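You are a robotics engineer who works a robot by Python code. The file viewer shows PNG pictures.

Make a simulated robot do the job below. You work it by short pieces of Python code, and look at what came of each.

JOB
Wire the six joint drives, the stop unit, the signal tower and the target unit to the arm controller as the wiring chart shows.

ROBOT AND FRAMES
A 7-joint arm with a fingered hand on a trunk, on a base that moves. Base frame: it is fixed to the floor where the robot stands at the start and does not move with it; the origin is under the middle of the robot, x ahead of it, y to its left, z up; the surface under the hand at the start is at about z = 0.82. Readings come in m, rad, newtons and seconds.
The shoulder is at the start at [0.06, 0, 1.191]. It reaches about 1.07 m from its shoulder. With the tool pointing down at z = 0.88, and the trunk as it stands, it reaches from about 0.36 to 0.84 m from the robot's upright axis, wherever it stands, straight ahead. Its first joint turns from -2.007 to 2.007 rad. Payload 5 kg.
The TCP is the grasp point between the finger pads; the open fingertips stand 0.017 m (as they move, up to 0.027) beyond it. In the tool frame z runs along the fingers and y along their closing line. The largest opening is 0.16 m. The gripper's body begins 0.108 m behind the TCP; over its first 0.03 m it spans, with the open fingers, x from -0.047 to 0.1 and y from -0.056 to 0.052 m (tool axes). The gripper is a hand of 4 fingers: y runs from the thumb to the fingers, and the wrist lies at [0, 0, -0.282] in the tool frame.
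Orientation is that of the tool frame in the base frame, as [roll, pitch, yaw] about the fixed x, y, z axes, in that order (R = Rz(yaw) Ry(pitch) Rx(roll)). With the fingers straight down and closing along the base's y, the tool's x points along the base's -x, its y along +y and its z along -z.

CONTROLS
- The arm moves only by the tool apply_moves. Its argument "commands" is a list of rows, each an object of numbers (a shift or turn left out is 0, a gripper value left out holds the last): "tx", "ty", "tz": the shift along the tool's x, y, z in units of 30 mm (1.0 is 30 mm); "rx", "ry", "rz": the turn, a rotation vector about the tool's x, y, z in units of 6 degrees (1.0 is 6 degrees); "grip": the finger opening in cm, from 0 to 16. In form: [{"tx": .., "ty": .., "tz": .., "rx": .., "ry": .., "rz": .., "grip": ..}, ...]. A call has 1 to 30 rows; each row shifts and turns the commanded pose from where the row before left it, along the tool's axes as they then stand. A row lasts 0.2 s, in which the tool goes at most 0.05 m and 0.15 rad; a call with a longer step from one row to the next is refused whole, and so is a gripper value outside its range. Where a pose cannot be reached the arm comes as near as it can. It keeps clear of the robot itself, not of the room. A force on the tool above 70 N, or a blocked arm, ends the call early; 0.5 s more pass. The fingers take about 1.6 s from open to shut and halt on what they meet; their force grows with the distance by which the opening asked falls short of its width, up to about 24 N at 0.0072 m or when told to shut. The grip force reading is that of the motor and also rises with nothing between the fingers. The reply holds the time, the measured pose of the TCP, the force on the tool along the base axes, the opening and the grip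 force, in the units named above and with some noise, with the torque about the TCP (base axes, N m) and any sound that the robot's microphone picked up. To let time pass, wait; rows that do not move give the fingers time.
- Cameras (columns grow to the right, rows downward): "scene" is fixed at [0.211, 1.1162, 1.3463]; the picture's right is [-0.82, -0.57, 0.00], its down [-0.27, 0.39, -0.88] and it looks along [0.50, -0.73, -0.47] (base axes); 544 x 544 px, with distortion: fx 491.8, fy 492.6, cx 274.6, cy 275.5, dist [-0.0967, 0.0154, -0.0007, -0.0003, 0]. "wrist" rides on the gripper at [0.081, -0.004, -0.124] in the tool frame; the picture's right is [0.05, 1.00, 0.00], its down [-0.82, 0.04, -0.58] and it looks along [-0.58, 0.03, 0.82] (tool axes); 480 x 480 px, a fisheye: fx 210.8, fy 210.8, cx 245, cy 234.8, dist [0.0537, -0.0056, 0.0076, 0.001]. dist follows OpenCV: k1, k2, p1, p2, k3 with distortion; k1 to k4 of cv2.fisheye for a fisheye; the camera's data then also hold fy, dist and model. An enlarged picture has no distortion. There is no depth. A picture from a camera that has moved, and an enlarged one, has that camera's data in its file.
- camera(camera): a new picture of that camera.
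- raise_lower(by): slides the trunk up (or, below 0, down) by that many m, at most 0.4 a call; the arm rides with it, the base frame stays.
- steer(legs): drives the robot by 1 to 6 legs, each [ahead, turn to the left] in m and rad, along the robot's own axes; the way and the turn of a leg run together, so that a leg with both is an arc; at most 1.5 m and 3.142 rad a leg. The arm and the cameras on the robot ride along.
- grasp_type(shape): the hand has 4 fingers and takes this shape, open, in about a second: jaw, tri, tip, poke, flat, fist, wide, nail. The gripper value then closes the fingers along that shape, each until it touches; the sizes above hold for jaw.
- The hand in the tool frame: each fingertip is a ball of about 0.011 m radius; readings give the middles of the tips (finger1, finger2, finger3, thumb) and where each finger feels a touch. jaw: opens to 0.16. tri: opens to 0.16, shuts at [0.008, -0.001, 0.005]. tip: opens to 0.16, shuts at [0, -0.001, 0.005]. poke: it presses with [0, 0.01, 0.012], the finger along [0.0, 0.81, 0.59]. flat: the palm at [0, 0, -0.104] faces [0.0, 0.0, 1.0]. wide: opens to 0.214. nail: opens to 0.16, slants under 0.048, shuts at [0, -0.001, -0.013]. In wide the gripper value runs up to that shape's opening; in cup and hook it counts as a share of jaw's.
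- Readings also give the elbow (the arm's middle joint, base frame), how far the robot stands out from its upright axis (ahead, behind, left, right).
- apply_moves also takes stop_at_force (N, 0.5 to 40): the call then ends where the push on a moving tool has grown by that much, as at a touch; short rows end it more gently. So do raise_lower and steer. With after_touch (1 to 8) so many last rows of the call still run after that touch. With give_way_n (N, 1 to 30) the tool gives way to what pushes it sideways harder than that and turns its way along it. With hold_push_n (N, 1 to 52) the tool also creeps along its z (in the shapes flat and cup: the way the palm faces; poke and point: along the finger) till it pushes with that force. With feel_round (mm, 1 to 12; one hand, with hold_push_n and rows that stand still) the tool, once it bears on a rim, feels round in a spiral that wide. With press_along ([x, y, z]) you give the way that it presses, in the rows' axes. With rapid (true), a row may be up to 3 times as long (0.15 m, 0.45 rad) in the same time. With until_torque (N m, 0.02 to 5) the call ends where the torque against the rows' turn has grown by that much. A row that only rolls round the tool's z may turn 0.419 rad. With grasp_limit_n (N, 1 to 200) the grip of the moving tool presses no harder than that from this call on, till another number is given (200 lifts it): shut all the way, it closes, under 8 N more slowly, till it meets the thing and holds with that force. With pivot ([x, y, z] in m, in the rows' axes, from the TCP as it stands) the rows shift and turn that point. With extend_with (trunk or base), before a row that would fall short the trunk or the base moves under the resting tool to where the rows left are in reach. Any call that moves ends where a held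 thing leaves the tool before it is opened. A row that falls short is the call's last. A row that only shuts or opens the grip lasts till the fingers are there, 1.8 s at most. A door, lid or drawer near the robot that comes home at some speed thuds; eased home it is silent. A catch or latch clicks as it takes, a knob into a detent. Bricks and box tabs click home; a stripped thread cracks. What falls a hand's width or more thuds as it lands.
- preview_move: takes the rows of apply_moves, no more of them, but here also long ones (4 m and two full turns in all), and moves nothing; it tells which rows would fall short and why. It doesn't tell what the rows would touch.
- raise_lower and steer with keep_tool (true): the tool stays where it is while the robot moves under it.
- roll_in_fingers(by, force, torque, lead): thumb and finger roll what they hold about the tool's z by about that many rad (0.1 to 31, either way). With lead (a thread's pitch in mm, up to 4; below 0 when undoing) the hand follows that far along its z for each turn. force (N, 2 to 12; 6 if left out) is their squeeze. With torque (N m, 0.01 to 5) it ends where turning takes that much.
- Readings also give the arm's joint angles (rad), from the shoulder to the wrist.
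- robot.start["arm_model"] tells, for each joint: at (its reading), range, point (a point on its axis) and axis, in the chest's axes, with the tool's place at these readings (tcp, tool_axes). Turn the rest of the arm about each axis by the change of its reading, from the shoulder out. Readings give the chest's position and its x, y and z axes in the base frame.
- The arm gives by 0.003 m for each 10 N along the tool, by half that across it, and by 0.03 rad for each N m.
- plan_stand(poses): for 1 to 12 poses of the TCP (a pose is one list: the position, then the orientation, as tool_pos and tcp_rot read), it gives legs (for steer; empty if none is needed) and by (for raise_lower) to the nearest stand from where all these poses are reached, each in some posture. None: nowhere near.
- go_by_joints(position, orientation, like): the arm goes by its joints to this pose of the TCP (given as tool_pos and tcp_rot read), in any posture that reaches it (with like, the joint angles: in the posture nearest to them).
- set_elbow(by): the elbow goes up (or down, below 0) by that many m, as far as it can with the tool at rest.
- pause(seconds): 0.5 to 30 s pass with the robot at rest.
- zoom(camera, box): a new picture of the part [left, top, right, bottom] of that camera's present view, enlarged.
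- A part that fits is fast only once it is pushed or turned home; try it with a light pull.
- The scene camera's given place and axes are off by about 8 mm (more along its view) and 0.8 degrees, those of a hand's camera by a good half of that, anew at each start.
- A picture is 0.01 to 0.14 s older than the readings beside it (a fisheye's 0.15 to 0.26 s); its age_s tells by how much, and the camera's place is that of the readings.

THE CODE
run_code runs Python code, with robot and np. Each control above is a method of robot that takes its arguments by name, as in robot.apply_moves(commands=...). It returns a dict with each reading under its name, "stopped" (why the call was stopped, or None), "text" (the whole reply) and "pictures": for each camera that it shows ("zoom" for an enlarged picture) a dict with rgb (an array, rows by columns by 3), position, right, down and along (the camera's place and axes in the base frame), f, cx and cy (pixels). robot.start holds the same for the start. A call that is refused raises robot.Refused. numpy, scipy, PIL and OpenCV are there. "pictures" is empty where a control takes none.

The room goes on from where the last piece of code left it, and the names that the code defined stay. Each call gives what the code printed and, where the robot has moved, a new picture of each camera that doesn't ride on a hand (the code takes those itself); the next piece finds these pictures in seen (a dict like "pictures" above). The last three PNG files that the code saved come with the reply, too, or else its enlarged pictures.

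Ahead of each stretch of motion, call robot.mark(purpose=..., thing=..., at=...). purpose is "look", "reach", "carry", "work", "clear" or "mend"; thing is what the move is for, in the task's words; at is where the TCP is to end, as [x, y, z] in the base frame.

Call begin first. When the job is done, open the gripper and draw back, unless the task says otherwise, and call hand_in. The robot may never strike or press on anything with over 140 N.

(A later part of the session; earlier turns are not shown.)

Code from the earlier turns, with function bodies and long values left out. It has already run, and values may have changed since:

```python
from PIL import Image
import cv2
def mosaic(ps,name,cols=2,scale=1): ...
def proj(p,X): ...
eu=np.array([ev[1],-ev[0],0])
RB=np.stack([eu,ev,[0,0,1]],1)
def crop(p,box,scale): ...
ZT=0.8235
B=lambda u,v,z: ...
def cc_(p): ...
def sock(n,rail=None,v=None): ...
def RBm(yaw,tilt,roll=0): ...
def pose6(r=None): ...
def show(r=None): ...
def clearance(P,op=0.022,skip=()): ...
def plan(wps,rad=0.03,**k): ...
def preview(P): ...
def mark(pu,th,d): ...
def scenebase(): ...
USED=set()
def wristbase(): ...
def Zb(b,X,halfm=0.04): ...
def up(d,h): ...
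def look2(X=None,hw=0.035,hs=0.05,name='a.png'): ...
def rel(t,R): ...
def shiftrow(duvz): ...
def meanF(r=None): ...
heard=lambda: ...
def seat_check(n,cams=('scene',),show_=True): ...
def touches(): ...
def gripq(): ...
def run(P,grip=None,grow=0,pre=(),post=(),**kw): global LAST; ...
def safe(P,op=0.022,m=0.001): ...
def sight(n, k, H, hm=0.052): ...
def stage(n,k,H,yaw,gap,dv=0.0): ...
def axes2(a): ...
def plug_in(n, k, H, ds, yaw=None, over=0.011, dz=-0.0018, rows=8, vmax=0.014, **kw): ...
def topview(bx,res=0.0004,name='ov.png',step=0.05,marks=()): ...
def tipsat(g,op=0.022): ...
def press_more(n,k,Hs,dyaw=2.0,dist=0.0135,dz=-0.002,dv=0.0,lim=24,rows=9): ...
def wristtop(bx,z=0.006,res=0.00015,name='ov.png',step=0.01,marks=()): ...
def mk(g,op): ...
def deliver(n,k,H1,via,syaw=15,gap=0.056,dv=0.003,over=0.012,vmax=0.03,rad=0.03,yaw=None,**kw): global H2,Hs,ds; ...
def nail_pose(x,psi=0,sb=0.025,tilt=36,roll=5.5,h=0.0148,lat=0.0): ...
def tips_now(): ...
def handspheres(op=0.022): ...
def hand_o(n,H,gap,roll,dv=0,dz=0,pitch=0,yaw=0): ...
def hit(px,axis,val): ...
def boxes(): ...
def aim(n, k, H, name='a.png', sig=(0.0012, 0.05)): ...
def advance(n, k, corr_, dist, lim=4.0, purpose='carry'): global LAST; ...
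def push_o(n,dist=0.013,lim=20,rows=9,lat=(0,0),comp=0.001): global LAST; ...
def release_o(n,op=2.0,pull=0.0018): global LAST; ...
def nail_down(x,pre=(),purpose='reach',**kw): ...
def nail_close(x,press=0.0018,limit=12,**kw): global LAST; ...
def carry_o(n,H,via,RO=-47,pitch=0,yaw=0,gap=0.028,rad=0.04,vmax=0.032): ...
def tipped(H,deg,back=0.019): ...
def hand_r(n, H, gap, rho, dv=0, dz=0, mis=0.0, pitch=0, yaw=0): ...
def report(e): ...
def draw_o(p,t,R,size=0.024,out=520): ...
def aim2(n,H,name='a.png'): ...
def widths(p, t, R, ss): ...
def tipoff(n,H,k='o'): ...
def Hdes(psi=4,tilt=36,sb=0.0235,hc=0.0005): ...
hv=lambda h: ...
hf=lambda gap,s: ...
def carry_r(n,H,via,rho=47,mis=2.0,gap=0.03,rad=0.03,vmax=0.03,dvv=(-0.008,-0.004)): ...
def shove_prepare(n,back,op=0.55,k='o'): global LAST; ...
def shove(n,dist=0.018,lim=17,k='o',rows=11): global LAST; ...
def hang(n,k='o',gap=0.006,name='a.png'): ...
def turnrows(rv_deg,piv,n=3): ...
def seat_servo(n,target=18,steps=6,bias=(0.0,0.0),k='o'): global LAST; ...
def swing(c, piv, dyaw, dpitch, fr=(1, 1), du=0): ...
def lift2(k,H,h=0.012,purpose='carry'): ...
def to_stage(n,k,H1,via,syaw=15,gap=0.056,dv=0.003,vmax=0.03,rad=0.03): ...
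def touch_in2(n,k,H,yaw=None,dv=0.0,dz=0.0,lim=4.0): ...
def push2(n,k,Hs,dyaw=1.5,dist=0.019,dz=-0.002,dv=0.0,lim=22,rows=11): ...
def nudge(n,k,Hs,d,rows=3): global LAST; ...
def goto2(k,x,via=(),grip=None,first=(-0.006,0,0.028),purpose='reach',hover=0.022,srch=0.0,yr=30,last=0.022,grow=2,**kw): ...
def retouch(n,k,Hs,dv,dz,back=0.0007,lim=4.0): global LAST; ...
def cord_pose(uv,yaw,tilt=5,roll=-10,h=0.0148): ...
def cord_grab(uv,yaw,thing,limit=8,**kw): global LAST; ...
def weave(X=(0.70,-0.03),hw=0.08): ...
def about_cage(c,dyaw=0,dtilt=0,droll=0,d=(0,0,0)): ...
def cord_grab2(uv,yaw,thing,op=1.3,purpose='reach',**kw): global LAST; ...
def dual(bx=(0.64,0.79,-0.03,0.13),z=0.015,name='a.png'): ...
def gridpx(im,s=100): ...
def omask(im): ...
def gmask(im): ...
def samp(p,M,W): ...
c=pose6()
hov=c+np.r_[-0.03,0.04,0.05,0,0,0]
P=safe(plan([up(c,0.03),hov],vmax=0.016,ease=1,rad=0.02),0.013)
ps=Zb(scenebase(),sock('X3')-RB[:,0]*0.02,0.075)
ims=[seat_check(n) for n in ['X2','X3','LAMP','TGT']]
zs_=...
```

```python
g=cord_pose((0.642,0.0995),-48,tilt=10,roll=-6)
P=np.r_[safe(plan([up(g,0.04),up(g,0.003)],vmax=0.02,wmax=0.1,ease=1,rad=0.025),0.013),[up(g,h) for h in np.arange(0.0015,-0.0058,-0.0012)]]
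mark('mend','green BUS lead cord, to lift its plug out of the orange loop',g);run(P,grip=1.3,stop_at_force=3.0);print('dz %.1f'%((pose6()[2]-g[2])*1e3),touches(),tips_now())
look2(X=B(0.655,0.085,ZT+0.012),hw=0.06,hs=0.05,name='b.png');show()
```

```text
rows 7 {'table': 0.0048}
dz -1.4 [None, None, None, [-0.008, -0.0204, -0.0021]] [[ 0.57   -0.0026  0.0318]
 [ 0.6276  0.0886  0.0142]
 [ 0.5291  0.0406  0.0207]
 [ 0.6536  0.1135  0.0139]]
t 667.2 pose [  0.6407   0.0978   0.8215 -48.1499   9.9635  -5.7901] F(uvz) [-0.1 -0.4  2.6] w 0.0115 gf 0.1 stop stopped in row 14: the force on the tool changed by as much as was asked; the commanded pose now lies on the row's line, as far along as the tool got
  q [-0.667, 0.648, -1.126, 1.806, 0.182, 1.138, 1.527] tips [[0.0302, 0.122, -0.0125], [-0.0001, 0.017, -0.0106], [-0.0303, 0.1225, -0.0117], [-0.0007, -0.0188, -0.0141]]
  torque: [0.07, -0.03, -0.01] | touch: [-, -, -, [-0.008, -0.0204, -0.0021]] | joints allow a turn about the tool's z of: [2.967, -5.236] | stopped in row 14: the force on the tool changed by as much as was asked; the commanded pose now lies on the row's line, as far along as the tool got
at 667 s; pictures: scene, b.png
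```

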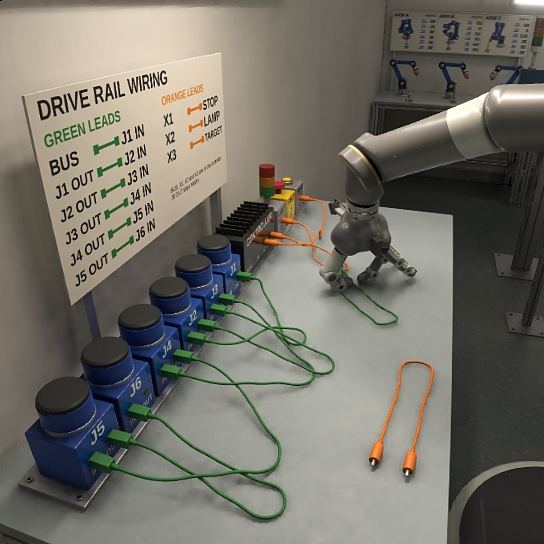

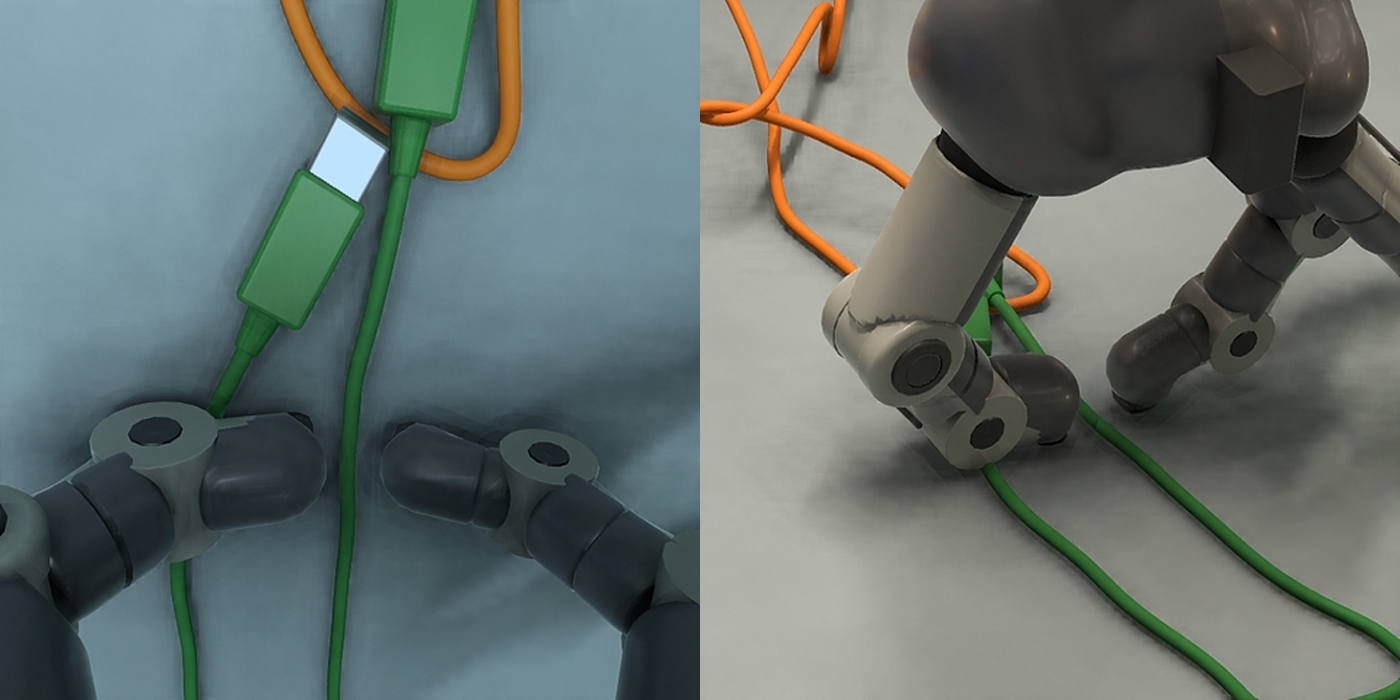

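```python
c=pose6()
e1=c+np.r_[0,0,0.022,0,0,0];e2=about_cage(c,dyaw=0,dtilt=6,d=(-0.010,0.006,0.052))
mark('mend','green BUS lead plug, out of the orange loop',e2)
P=safe(plan([e1,e2],vmax=0.010,ease=1,rad=0.01),0.0)
run(P,pre=[{'grip':0}],post=[{'tx':0}],grasp_limit_n=6);show();print(tips_now())
look2(X=B(0.675,0.055,ZT+0.025),hw=0.065,hs=0.07,name='b.png')
```

```text
rows 7 {'table': -0.005}
Traceback (most recent call last):
  File "code254", line 4, in <module>
    P=safe(plan([e1,e2],vmax=0.010,ease=1,rad=0.01),0.0)
  File "code70", line 14, in safe
    cl=clearance(P,op);print('rows',len(P),cl);assert min([1]+[v for q,v in cl.items() if q!='table'])>m and cl.get('table',1)>-0.003
                                                      ^^^^^^^^^^^^^^^^^^^^^^^^^^^^^^^^^^^^^^^^^^^^^^^^^^^^^^^^^^^^^^^^^^^^^^^^^^^^^^^
AssertionError
at 667 s; pictures: none, as the robot has not moved
```

```python
P=plan([e1,e2],vmax=0.010,ease=1,rad=0.01);print(clearance(P[2:],0.0),preview(P)[:60])
run(P,pre=[{'grip':0}],post=[{'tx':0}],grasp_limit_n=6);show();print(tips_now())
look2(X=B(0.675,0.055,ZT+0.025),hw=0.065,hs=0.07,name='b.png')
```

```text
{'table': 0.0127} every row is in reach
fingertips at the last pose, as now be
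t 670.0 pose [  0.6308   0.1006   0.8752 -47.8585  15.9652  -6.1491] F(uvz) [0.1 0.6 0.3] w 0.0002 gf 5.7 stop None
  q [-0.86, 0.564, -1.281, 1.857, 0.08, 1.1, 1.616] tips [[0.0303, 0.0951, 0.0037], [-0.0003, 0.0056, -0.0101], [-0.0303, 0.0946, 0.0035], [0.0006, -0.0123, -0.0134]]
  torque: [-0.06, 0.03, 0.0] | joints allow a turn about the tool's z of: [2.967, -5.061]
[[0.5813 0.0152 0.0707]
 [0.6254 0.0999 0.066 ]
 [0.5412 0.0576 0.0543]
 [0.6388 0.1121 0.0674]]
at 670 s; pictures: scene, b.png
```

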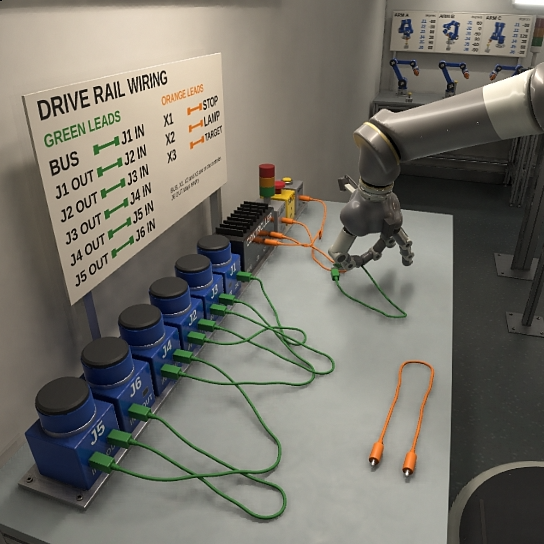

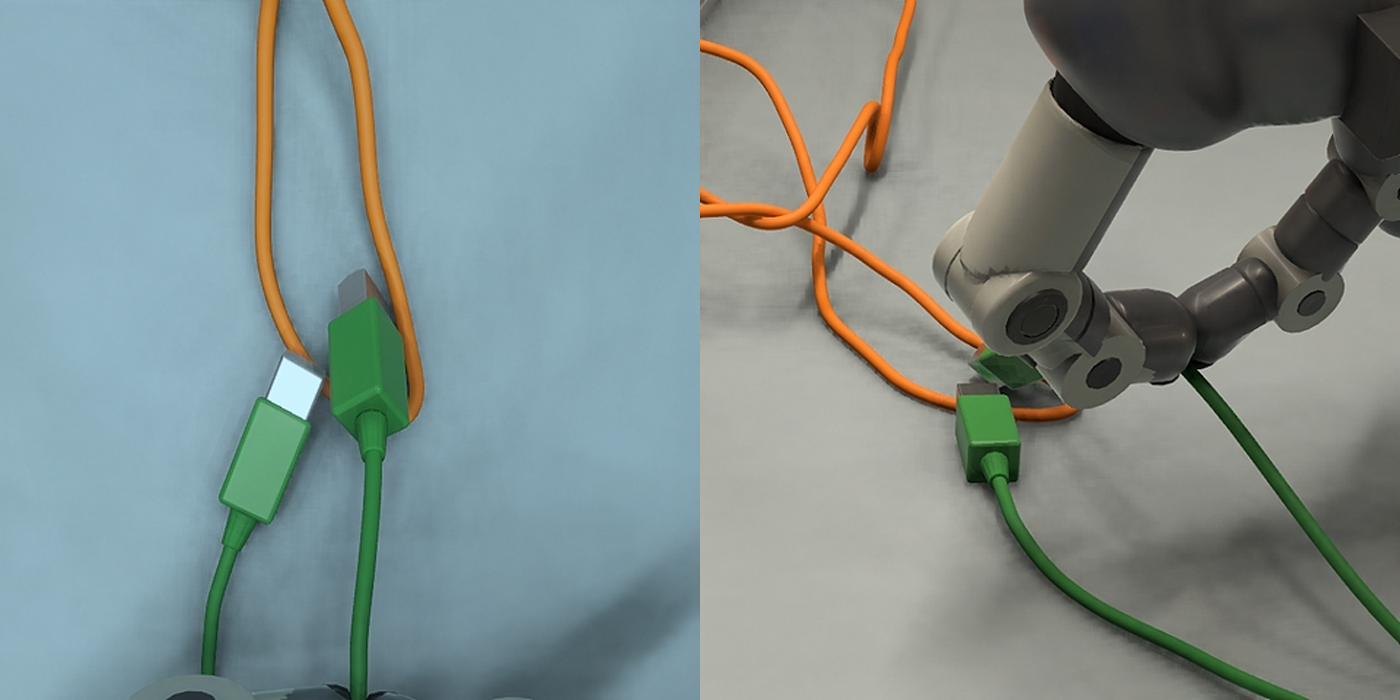

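```python
c=pose6()
g=cord_pose((0.598,0.100),-66,tilt=10,roll=-6,h=0.018)
e1=c+np.r_[-0.003,0.002,0.022,0,0,0];e2=up(g,0.068)
P=safe(plan([e1,e2,up(g,0.035)],vmax=0.012,wmax=0.08,ease=1,rad=0.015),0.0)
mark('mend','green BUS lead plug, to lay it clear of the orange loop',g)
run(P,post=[{'tx':0}]);show()
look2(X=B(0.65,0.045,ZT+0.015),hw=0.075,hs=0.07,name='b.png')
```

```text
rows 10 {}
t 672.4 pose [  0.5958   0.0982   0.8603 -66.1444   9.622   -6.022 ] F(uvz) [ 0.1 -0.1 -0.6] w 0.0002 gf 5.8 stop None
  q [-0.806, 0.628, -1.312, 1.845, 0.101, 1.3, 1.754] tips [[0.0303, 0.0951, 0.0037], [-0.0003, 0.0056, -0.0101], [-0.0303, 0.0948, 0.0057], [0.0006, -0.0123, -0.0134]]
  torque: [0.03, 0.0, 0.0] | joints allow a turn about the tool's z of: [2.793, -5.236]
at 673 s; pictures: scene, b.png
```

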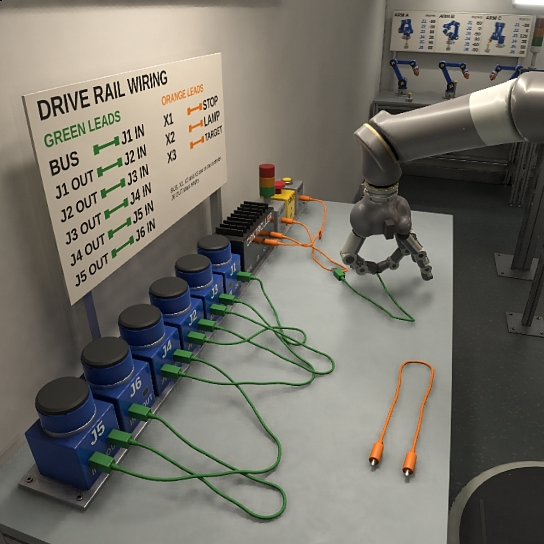

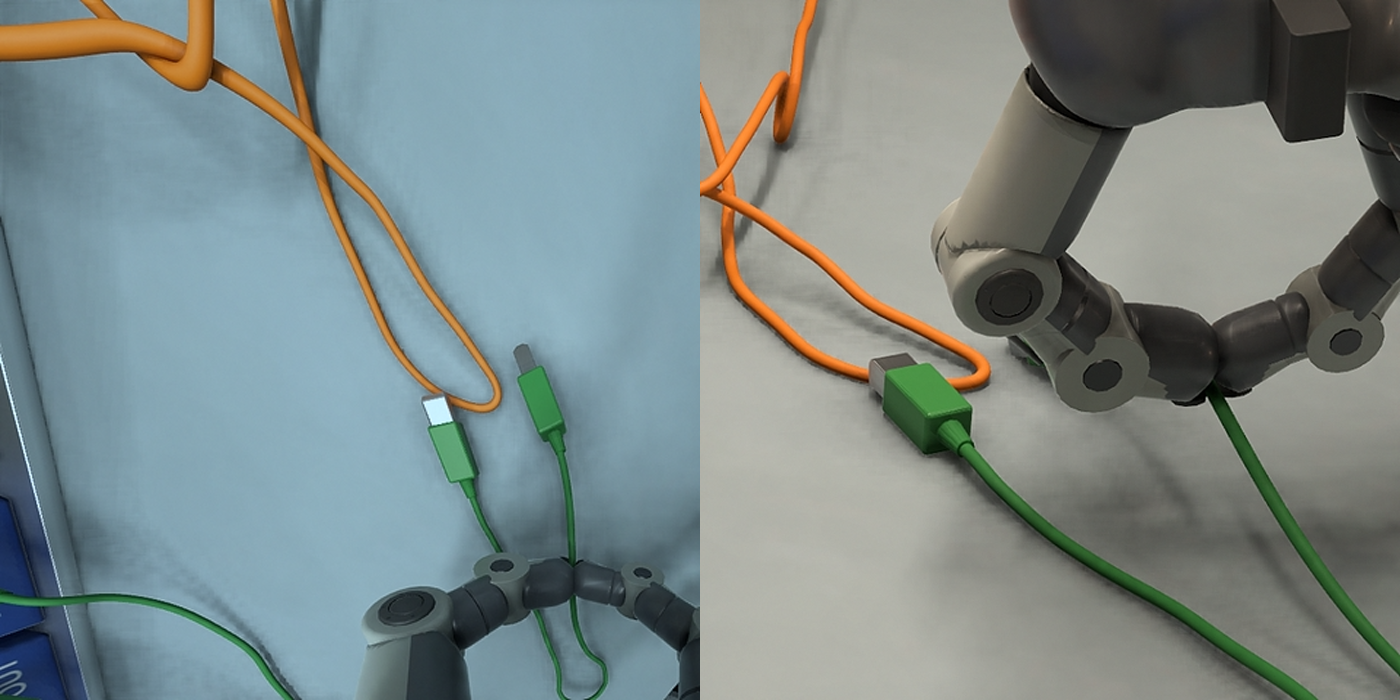

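```python
p0=Zb(wristbase(),B(0.645,0.04,ZT+0.01),0.035)
P=plan([up(g,0.008)],vmax=0.009,ease=1);print(clearance(P,0))
run(P,post=[{'tx':0}]);show()
pw=Zb(wristbase(),B(0.645,0.04,ZT+0.01),0.04);ps=Zb(scenebase(),B(0.62,0.1,ZT+0.01),0.1)
mosaic([cv2.resize(p_['rgb'],(620,620),interpolation=cv2.INTER_CUBIC) for p_ in(p0,pw,ps)],'b.png',cols=3)
```

```text
{'table': 0.0034}
t 673.9 pose [  0.5965   0.0951   0.8325 -65.6496  10.308   -5.7275] F(uvz) [ 0.8 -0.2  0. ] w 0.0002 gf 5.6 stop None
  q [-0.789, 0.654, -1.279, 1.885, 0.168, 1.215, 1.754] tips [[0.0303, 0.0951, 0.0037], [-0.0003, 0.0056, -0.0101], [-0.0303, 0.0948, 0.0057], [0.0006, -0.0123, -0.0134]]
  torque: [0.01, -0.02, -0.02] | joints allow a turn about the tool's z of: [2.793, -5.411]
at 674 s; pictures: scene, b.png
```

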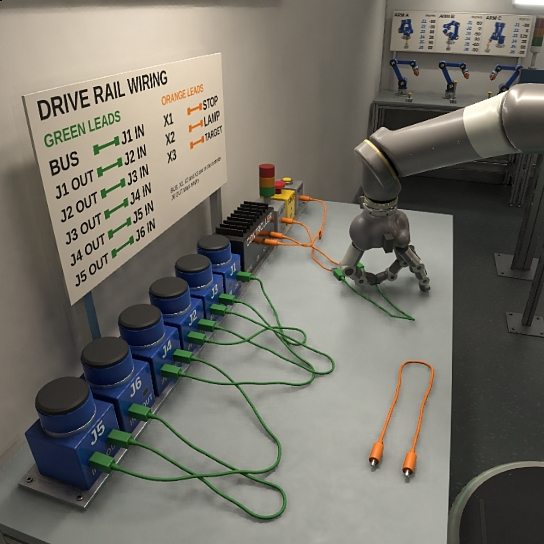

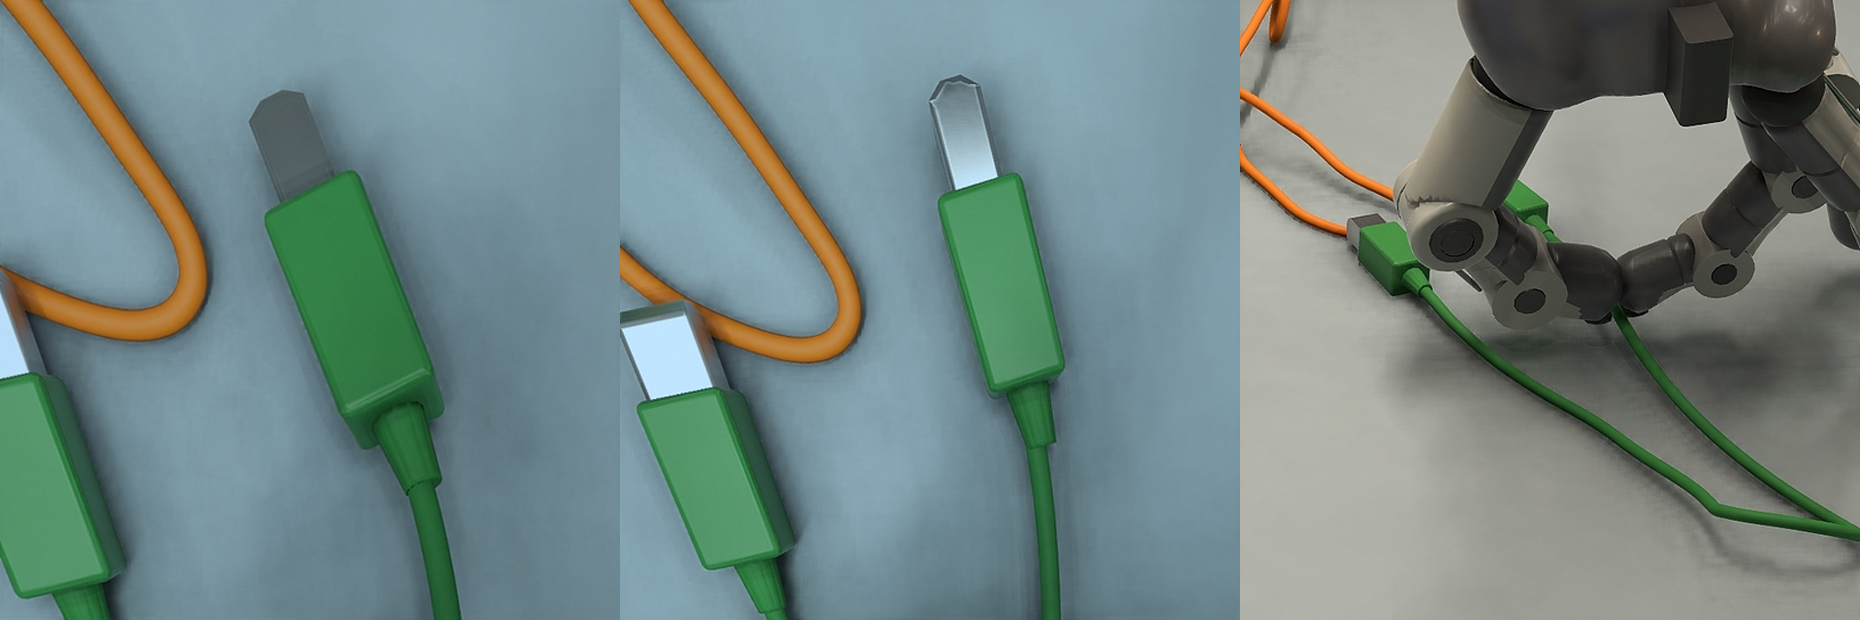

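```python
c=pose6()
mark('clear','green BUS lead cord',up(c,0.06))
LAST=robot.apply_moves(commands=[shiftrow([0,0,-0.006]),{'grip':1.3}])
c=pose6()
hov=np.r_[0.66,0.075,0.935,-35,22,-8]
P=safe(plan([up(c,0.04),hov],vmax=0.025,wmax=0.11,ease=1,rad=0.03)[0:],0.013)
run(P,post=[{'tx':0}])
LAST=robot.grasp_type(shape='tip');show()
topview((0.44,0.88,-0.15,0.40),res=0.0005,name='ov.png')
```

```text
rows 8 {'table': 0.0183}
t 678.2 pose [  0.6601   0.0749   0.9359 -35.1781  21.8854  -8.0682] F(uvz) [ 1.3 -0.6  0. ] w 0.1588 gf 0.0 stop None
  q [-0.867, 0.473, -1.309, 1.794, -0.005, 1.04, 1.45] tips [[0.0301, 0.1249, -0.0151], [0.0003, 0.0877, 0.0064], [-0.0304, 0.1254, -0.0149], [0.0004, -0.0869, 0.0062]]
  torque: [-0.03, -0.02, -0.01]
at 678 s; pictures: scene, ov.png
```

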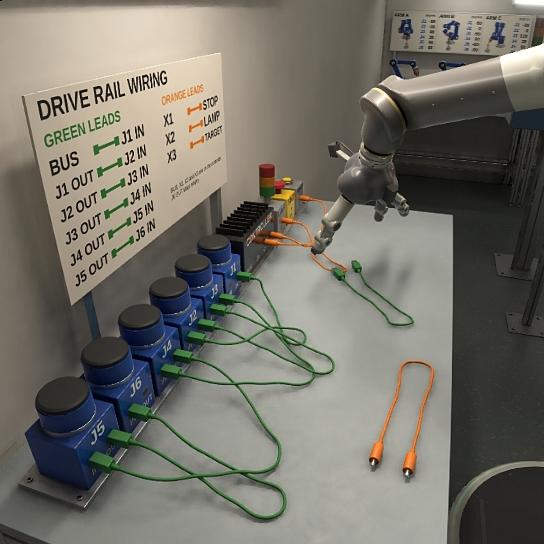

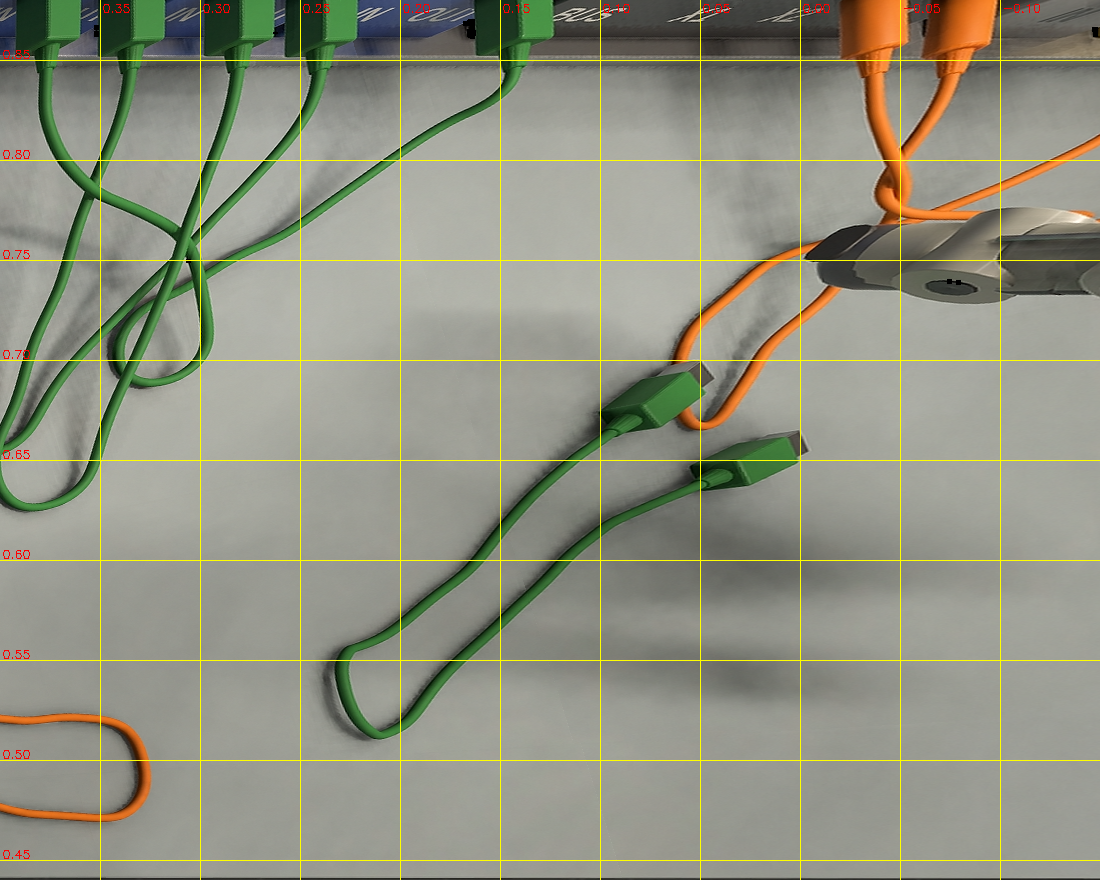

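```python
wristtop((0.62,0.72,-0.01,0.12),z=0.008,res=0.00015,name='a.png')
def plugclear(P,op=0.022,skip=()):
    S=handspheres(op);out={}
    for d in P:
        X=(S[:,:3]@RBm(*d[3:]).T)@RB+d[:3]
        for n in USED:
            if n in skip: continue
            s=RB.T@sock(n)
            for L0,L1,r in((0,0.028,0.0075),(0.028,0.055,0.004)):
                q=np.c_[np.clip(X[:,0],s[0]-L1,s[0]-L0),np.full(len(X),s[1]),np.full(len(X),s[2])]
                out[n]=min(out.get(n,9),(np.linalg.norm(X-q,axis=1)-S[:,3]-r).min())
    return {n:round(float(v),4) for n,v in out.items() if v<0.02}
for rho in(14,18,22):
  for mis in(0,2):
    d=hand_r('X2',Hdes(),0.002,rho,mis=mis);print(rho,mis,d.round(4),clearance([d],0.022),plugclear([d],0.022,('X2',)),'| shut',clearance([d+[0.002,0,0,0,0,0]],0.01),plugclear([d],0.01,('X2',)))
```

```text
14 0 [  0.83     0.0432   0.8701  -4.1653  36.9963 -13.9645] {'ctl': 0.0121} {'X3': 0.0016} | shut {'ctl': 0.0052, 'units': 0.0018} {'X3': 0.0058}
14 2 [  0.83     0.0442   0.8698  -6.2255  37.4929 -13.9207] {'ctl': 0.0113} {'X3': 0.0025} | shut {'ctl': 0.0073, 'fins': 0.0199, 'units': 0.0039} {'X3': 0.0067}
18 0 [  0.83     0.0436   0.87    -4.2484  37.2983 -17.9537] {'ctl': 0.0121} {'X3': 0.0032} | shut {'ctl': 0.0029, 'fins': 0.0182, 'units': 0.0068} {'X3': 0.0072}
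18 2 [  0.83     0.0445   0.8697  -6.3496  37.9452 -17.8966] {'ctl': 0.0113} {'X3': 0.004} | shut {'ctl': 0.005, 'fins': 0.0199, 'units': 0.0084} {'X3': 0.008}
22 0 [  0.8301   0.0439   0.87    -4.3563  37.6143 -21.9425] {'plate': 0.0197, 'ctl': 0.0121} {'X3': 0.0044} | shut {'ctl': 0.0005, 'fins': 0.0157, 'units': 0.0129} {'X3': 0.0086}
22 2 [  0.83     0.0448   0.8696  -6.5105  38.4183 -21.8715] {'plate': 0.019, 'ctl': 0.0113} {'X3': 0.0051} | shut {'ctl': 0.0024, 'fins': 0.018, 'units': 0.0141} {'X3': 0.0094}
at 678 s; pictures: a.png
```

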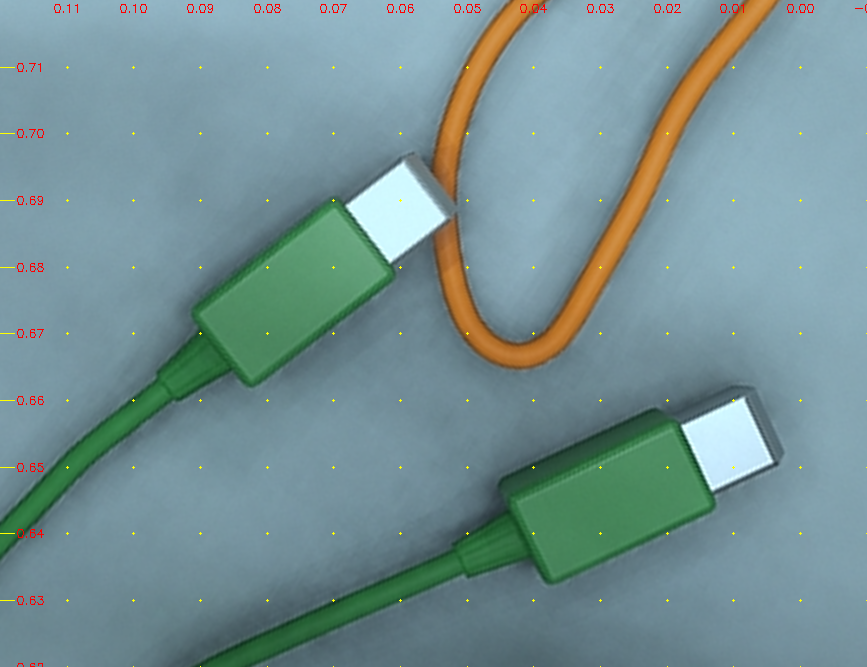

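```python
HX=Hdes();d=hand_r('X2',HX,0.002,18,mis=2)
nrm=np.r_[-0.25,np.sin(np.radians(18)),np.cos(np.radians(18)),0,0,0]
hov=d+nrm*0.024
P=safe(plan([np.r_[0.76,0.065,0.925,-15,33,-14],d+nrm*0.045,hov],vmax=0.022,wmax=0.1,rad=0.025),0.022);print(plugclear(P))
mark('mend','X2 plug, to press it home again',hov);run(P,grip=2.0,post=[{'tx':0}]);show()
tX,RX=hang('X2',gap=0.002)
```

```text
rows 11 {'ctl': 0.0173}
{'X2': 0.014}
t 681.1 pose [  0.8243   0.0506   0.8915  -6.2213  37.6721 -17.8116] F(uvz) [0.1 0.5 0. ] w 0.02 gf 0.1 stop None
  q [-0.387, 0.557, -0.778, 1.686, 0.319, 0.419, 0.993] tips [[0.0297, 0.1212, -0.012], [-0.0006, 0.0193, 0.0057], [-0.0307, 0.1223, -0.0128], [-0.0002, -0.023, 0.0037]]
  torque: [0.01, 0.01, -0.02] | joints allow a turn about the tool's z of: [2.793, -5.061]
front [-1.2 -0.9 -0.3] ang [ 3.7 -1.   0. ] [90, 34] [0.6 1.1 0.5]
at 681 s; pictures: scene, a.png
```

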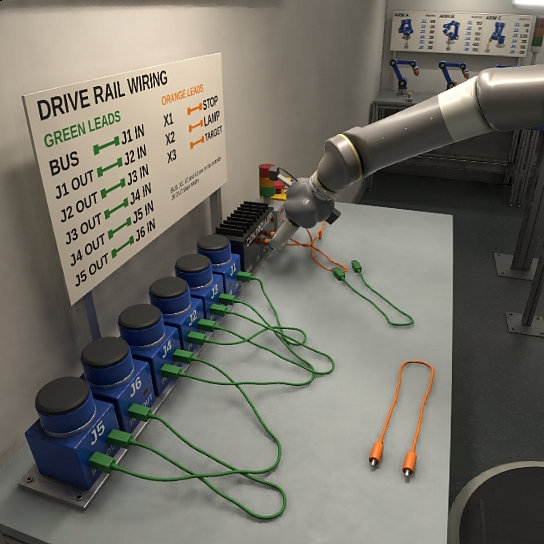

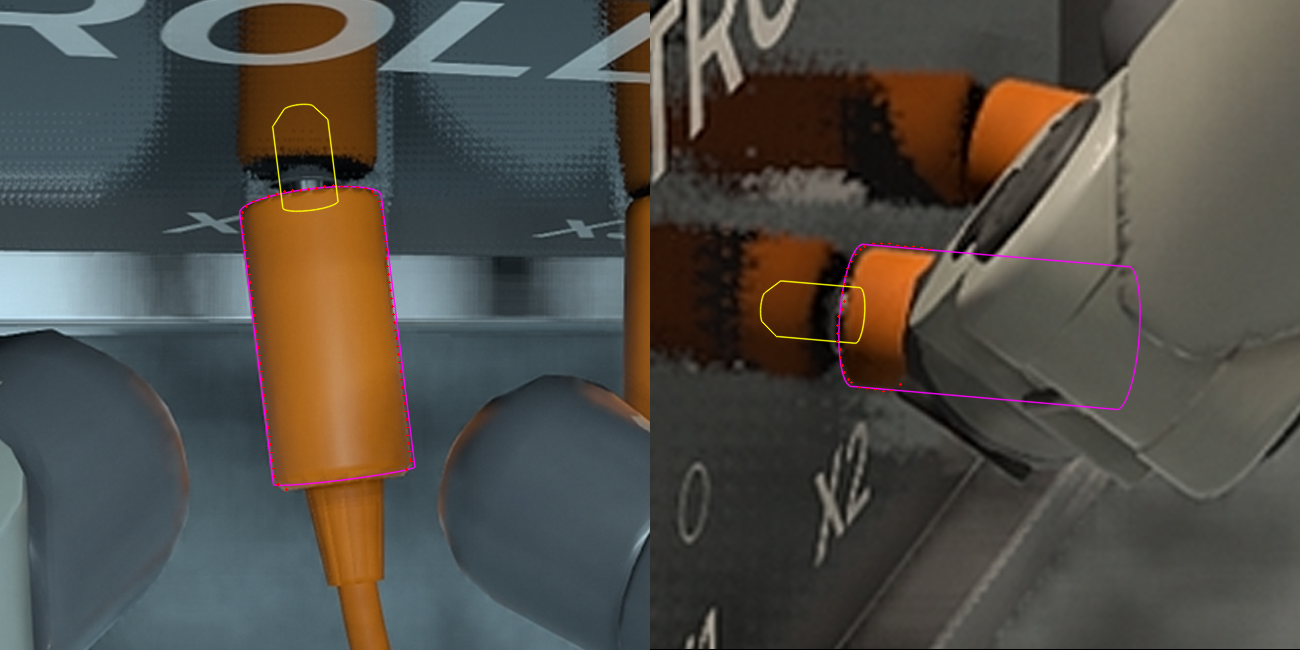

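```python
pin=tX-RX[:,0]*0.0235;pin0=sock('X2')-eu*0.0255;off=RB.T@(pin-pin0);print((off*1e3).round(1))
e=d+np.r_[off[0],off[1],off[2]*0.5,0,0,0]
P=plan([e+nrm*0.010,e],vmax=0.006,ease=1,rad=0.005);print(clearance(P),plugclear(P,0.02))
mark('mend','X2 plug, to press it home again',e);run(P,post=[{'tx':0}],stop_at_force=3);show()
tX,RX=hang('X2',gap=0.0015);rel(tX,RX)
```

```text
[ 0.9 -2.4  0.1]
{'plate': 0.02, 'ctl': 0.0104} {'X2': -0.0, 'X3': 0.0025}
t 683.0 pose [  0.8302   0.0434   0.8692  -6.2213  37.6721 -17.8116] F(uvz) [-0.1 -0.1 -0.6] w 0.0197 gf 0.0 stop None
  q [-0.333, 0.588, -0.724, 1.681, 0.36, 0.375, 0.976] tips [[0.03, 0.124, -0.0144], [-0.0006, 0.0193, 0.0057], [-0.0299, 0.1213, -0.0119], [-0.0002, -0.023, 0.0037]]
  torque: [-0.01, 0.01, 0.02] | joints allow a turn about the tool's z of: [2.793, -5.061]
front [-1.5 -0.5 -0.1] ang [ 4.7  0.7 -0.1] [83, 52] [0.6 0.9 0.5]
  finger [-27.5 -16.8   5.4] thumb [-20.7  23.5  -5.8] psi 10.9
at 683 s; pictures: scene, a.png
```

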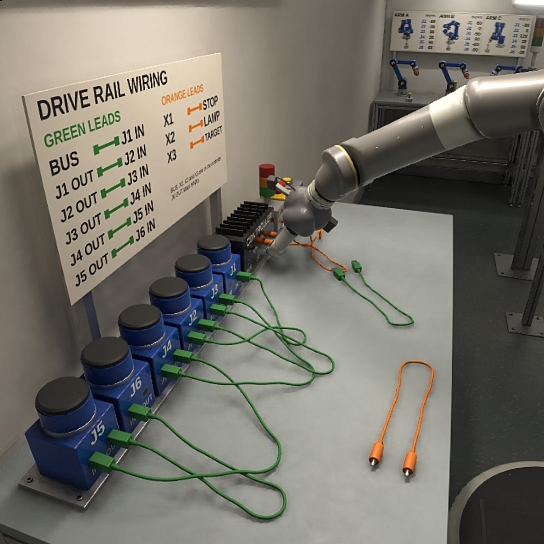

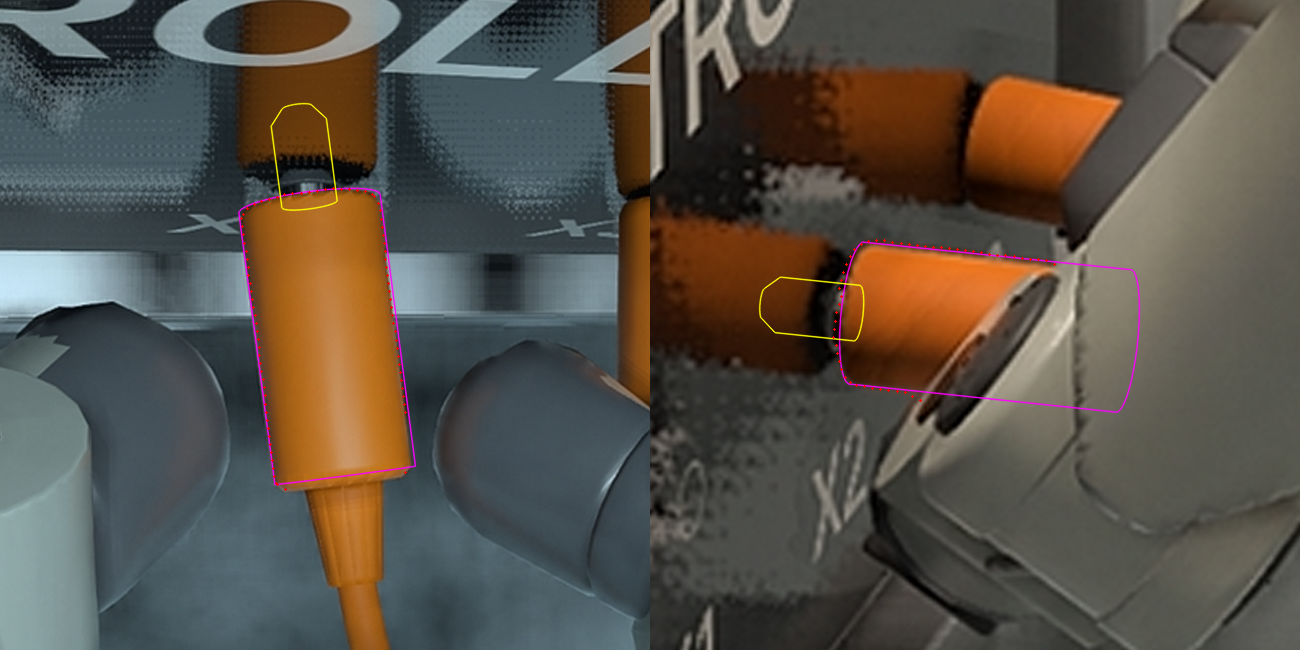

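```python
mark('mend','X2 plug, press it home',pose6()+[0.003,0,0,0,0,0])
LAST=robot.apply_moves(commands=[shiftrow([0.0012,-0.0008,0]),{'grip':0}],grasp_limit_n=200);show()
tX,RX=hang('X2',gap=0.0015);rel(tX,RX)
```

```text
t 684.1 pose [  0.8321   0.0433   0.8688  -6.2008  37.6834 -17.8569] F(uvz) [2.8 0.3 0.4] w 0.0107 gf 23.9 stop None
  q [-0.328, 0.592, -0.721, 1.674, 0.36, 0.377, 0.974] tips [[0.0298, 0.1197, -0.0099], [0.0002, 0.0151, 0.0045], [-0.0299, 0.1192, -0.01], [0.0001, -0.0164, 0.0039]]
  torque: [0.02, 0.03, 0.05] | touch: [-, [-0.0011, 0.0067, 0.0039], -, [0.001, -0.0073, 0.0051]] | joints allow a turn about the tool's z of: [2.793, -5.061]
front [-1.3 -0.6 -0.2] ang [ 1.9 -3.2  0.1] [55, 44] [0.6 1.1 0.8]
  finger [-24.6 -13.8   3.6] thumb [-20.3  16.   -5.5] psi 8.1
at 684 s; pictures: scene, a.png
```

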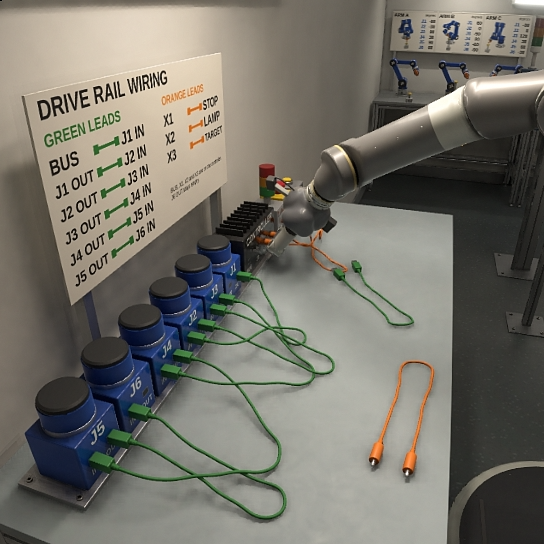

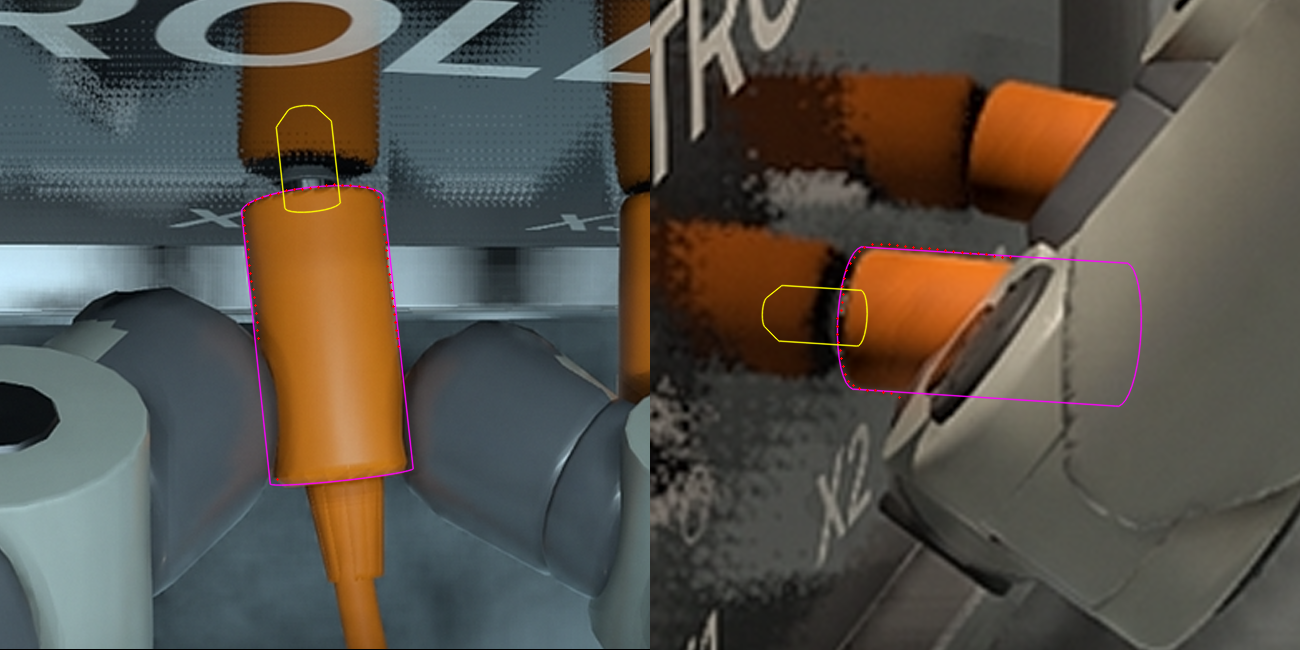

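```python
R_=[shiftrow(np.array([0.001,0,0])+(np.array([0,0.0005,-0.0004]) if i<3 else 0)) for i in range(9)]
u0=pose6()[0];LAST=robot.apply_moves(commands=R_+[{'tx':0}],stop_at_force=16);print('went %.1f'%((pose6()[0]-u0)*1e3),heard());show()
tX,RX=hang('X2',gap=0.0008);rel(tX,RX)
```

```text
went 2.8 []
t 686.2 pose [  0.8349   0.0432   0.8678  -6.4848  37.7533 -17.889 ] F(uvz) [-13.3   2.7   0.2] w 0.0114 gf 23.7 stop None
  q [-0.33, 0.606, -0.724, 1.662, 0.361, 0.382, 0.981] tips [[0.0304, 0.0986, 0.0048], [0.0002, 0.0151, 0.0045], [-0.0302, 0.0959, 0.0038], [0.0003, -0.0163, 0.0034]]
  torque: [-0.01, 0.05, 0.04] | touch: [-, [0.0005, 0.0082, 0.0042], -, [0.0009, -0.007, 0.0037]] | joints allow a turn about the tool's z of: [2.793, -5.061]
front [ 0.4 -0.7 -0.2] ang [ 3.9 -1.9  0.1] [49, 26] [0.6 1.2 0.7]
  finger [-23.9 -13.    3.2] thumb [-18.8  16.7  -5.5] psi 10.3
at 686 s; pictures: scene, a.png
```

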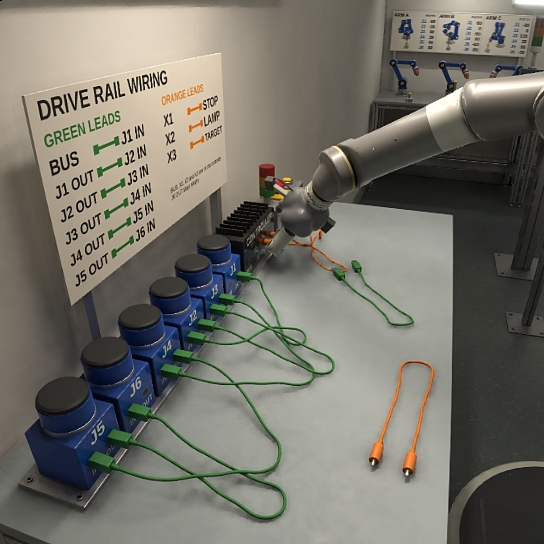

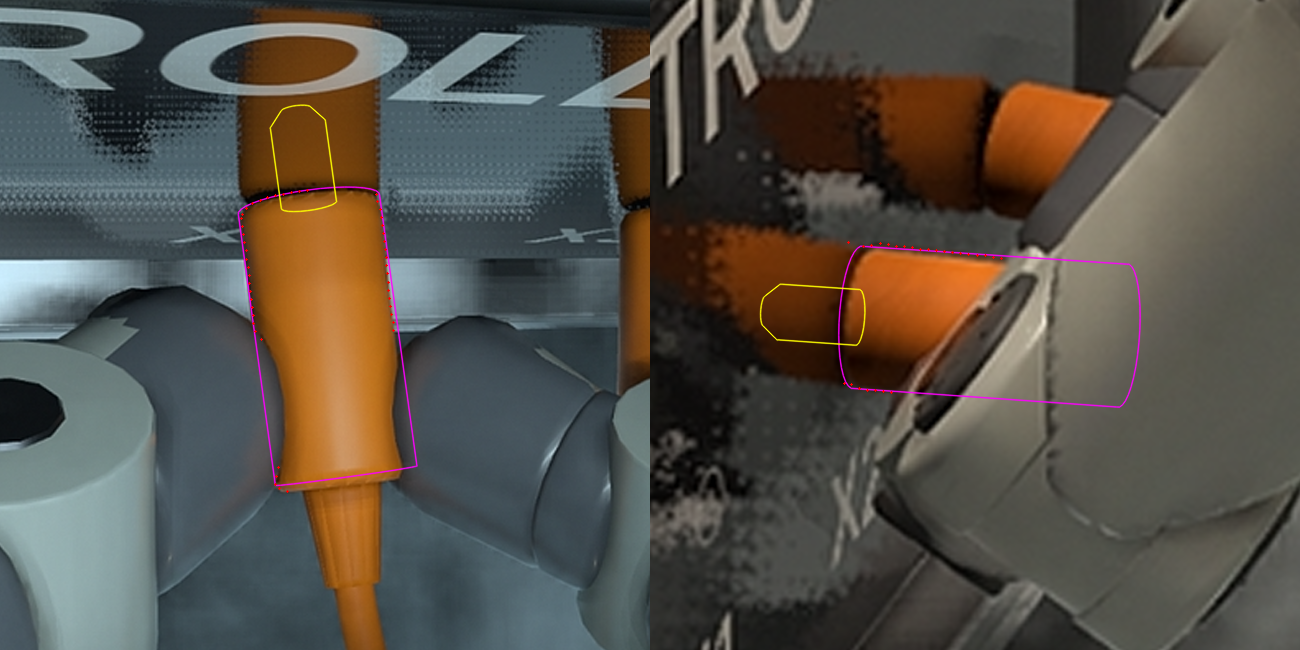

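```python
F=meanF();b=F*np.array([0.00045,0.0002,0.0002]);b[0]-=0.0022
mark('work','X2 plug, light pull',pose6())
LAST=robot.apply_moves(commands=[shiftrow(b/2),shiftrow(b/2),{'tx':0},{'tx':0}]);print('pull F',meanF().round(1),heard(),touches());show()
tX,RX=hang('X2',gap=0.0004);rel(tX,RX)
```

```text
pull F [2.8 1.1 0.4] [] [None, [0.001, 0.0082, 0.0039], None, [0.0007, -0.0071, 0.0044]]
t 687.1 pose [  0.8348   0.0433   0.8674  -6.3793  38.0917 -18.0029] F(uvz) [3.5 1.9 0.7] w 0.0114 gf 24.0 stop None
  q [-0.332, 0.597, -0.723, 1.676, 0.365, 0.365, 0.979] tips [[0.0304, 0.0986, 0.0048], [0.0002, 0.0151, 0.0045], [-0.0302, 0.0959, 0.0038], [0.0003, -0.0163, 0.0034]]
  mean force: [2.35, 1.83, 0.36] | torque: [-0.02, 0.01, 0.02] | touch: [-, [0.001, 0.0082, 0.0039], -, [0.0007, -0.0071, 0.0044]] | joints allow a turn about the tool's z of: [2.793, -5.061]
front [ 1.2 -0.4 -0.1] ang [ 4.6 -0.1  0. ] [49, 28] [0.6 1.  0.7]
  finger [-24.8 -12.9   3.4] thumb [-19.6  16.8  -5.4] psi 11.0
at 687 s; pictures: scene, a.png
```

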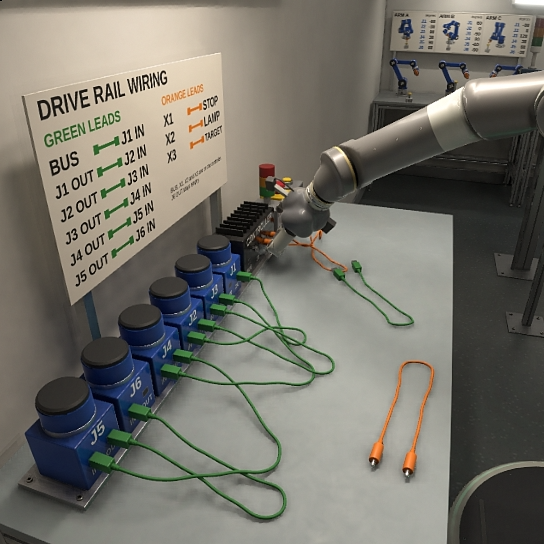

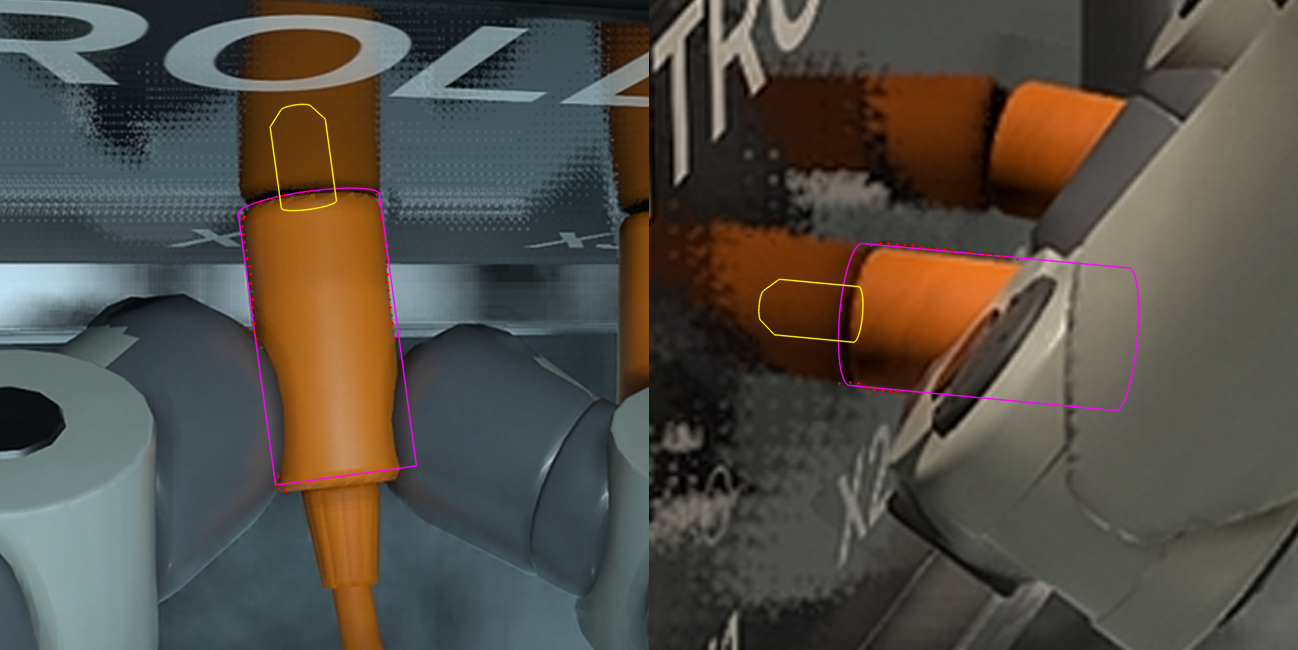

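```python
wb=wristbase();ims=[]
for n in ['X2','X3']:
    p=Zb(wb,sock(n),0.02);pc=cc_(p);c=proj(pc,sock(n)-eu*0.004)[0];h=0.013*pc['f']/((sock(n)-pc['position'])@pc['along'])
    ims.append(crop(pc,[c[0]-h,c[1]-h,c[0]+h,c[1]+h],650/(2*h))['rgb'])
mosaic(ims,'a.png')
```

```text
at 687 s; pictures: a.png
```

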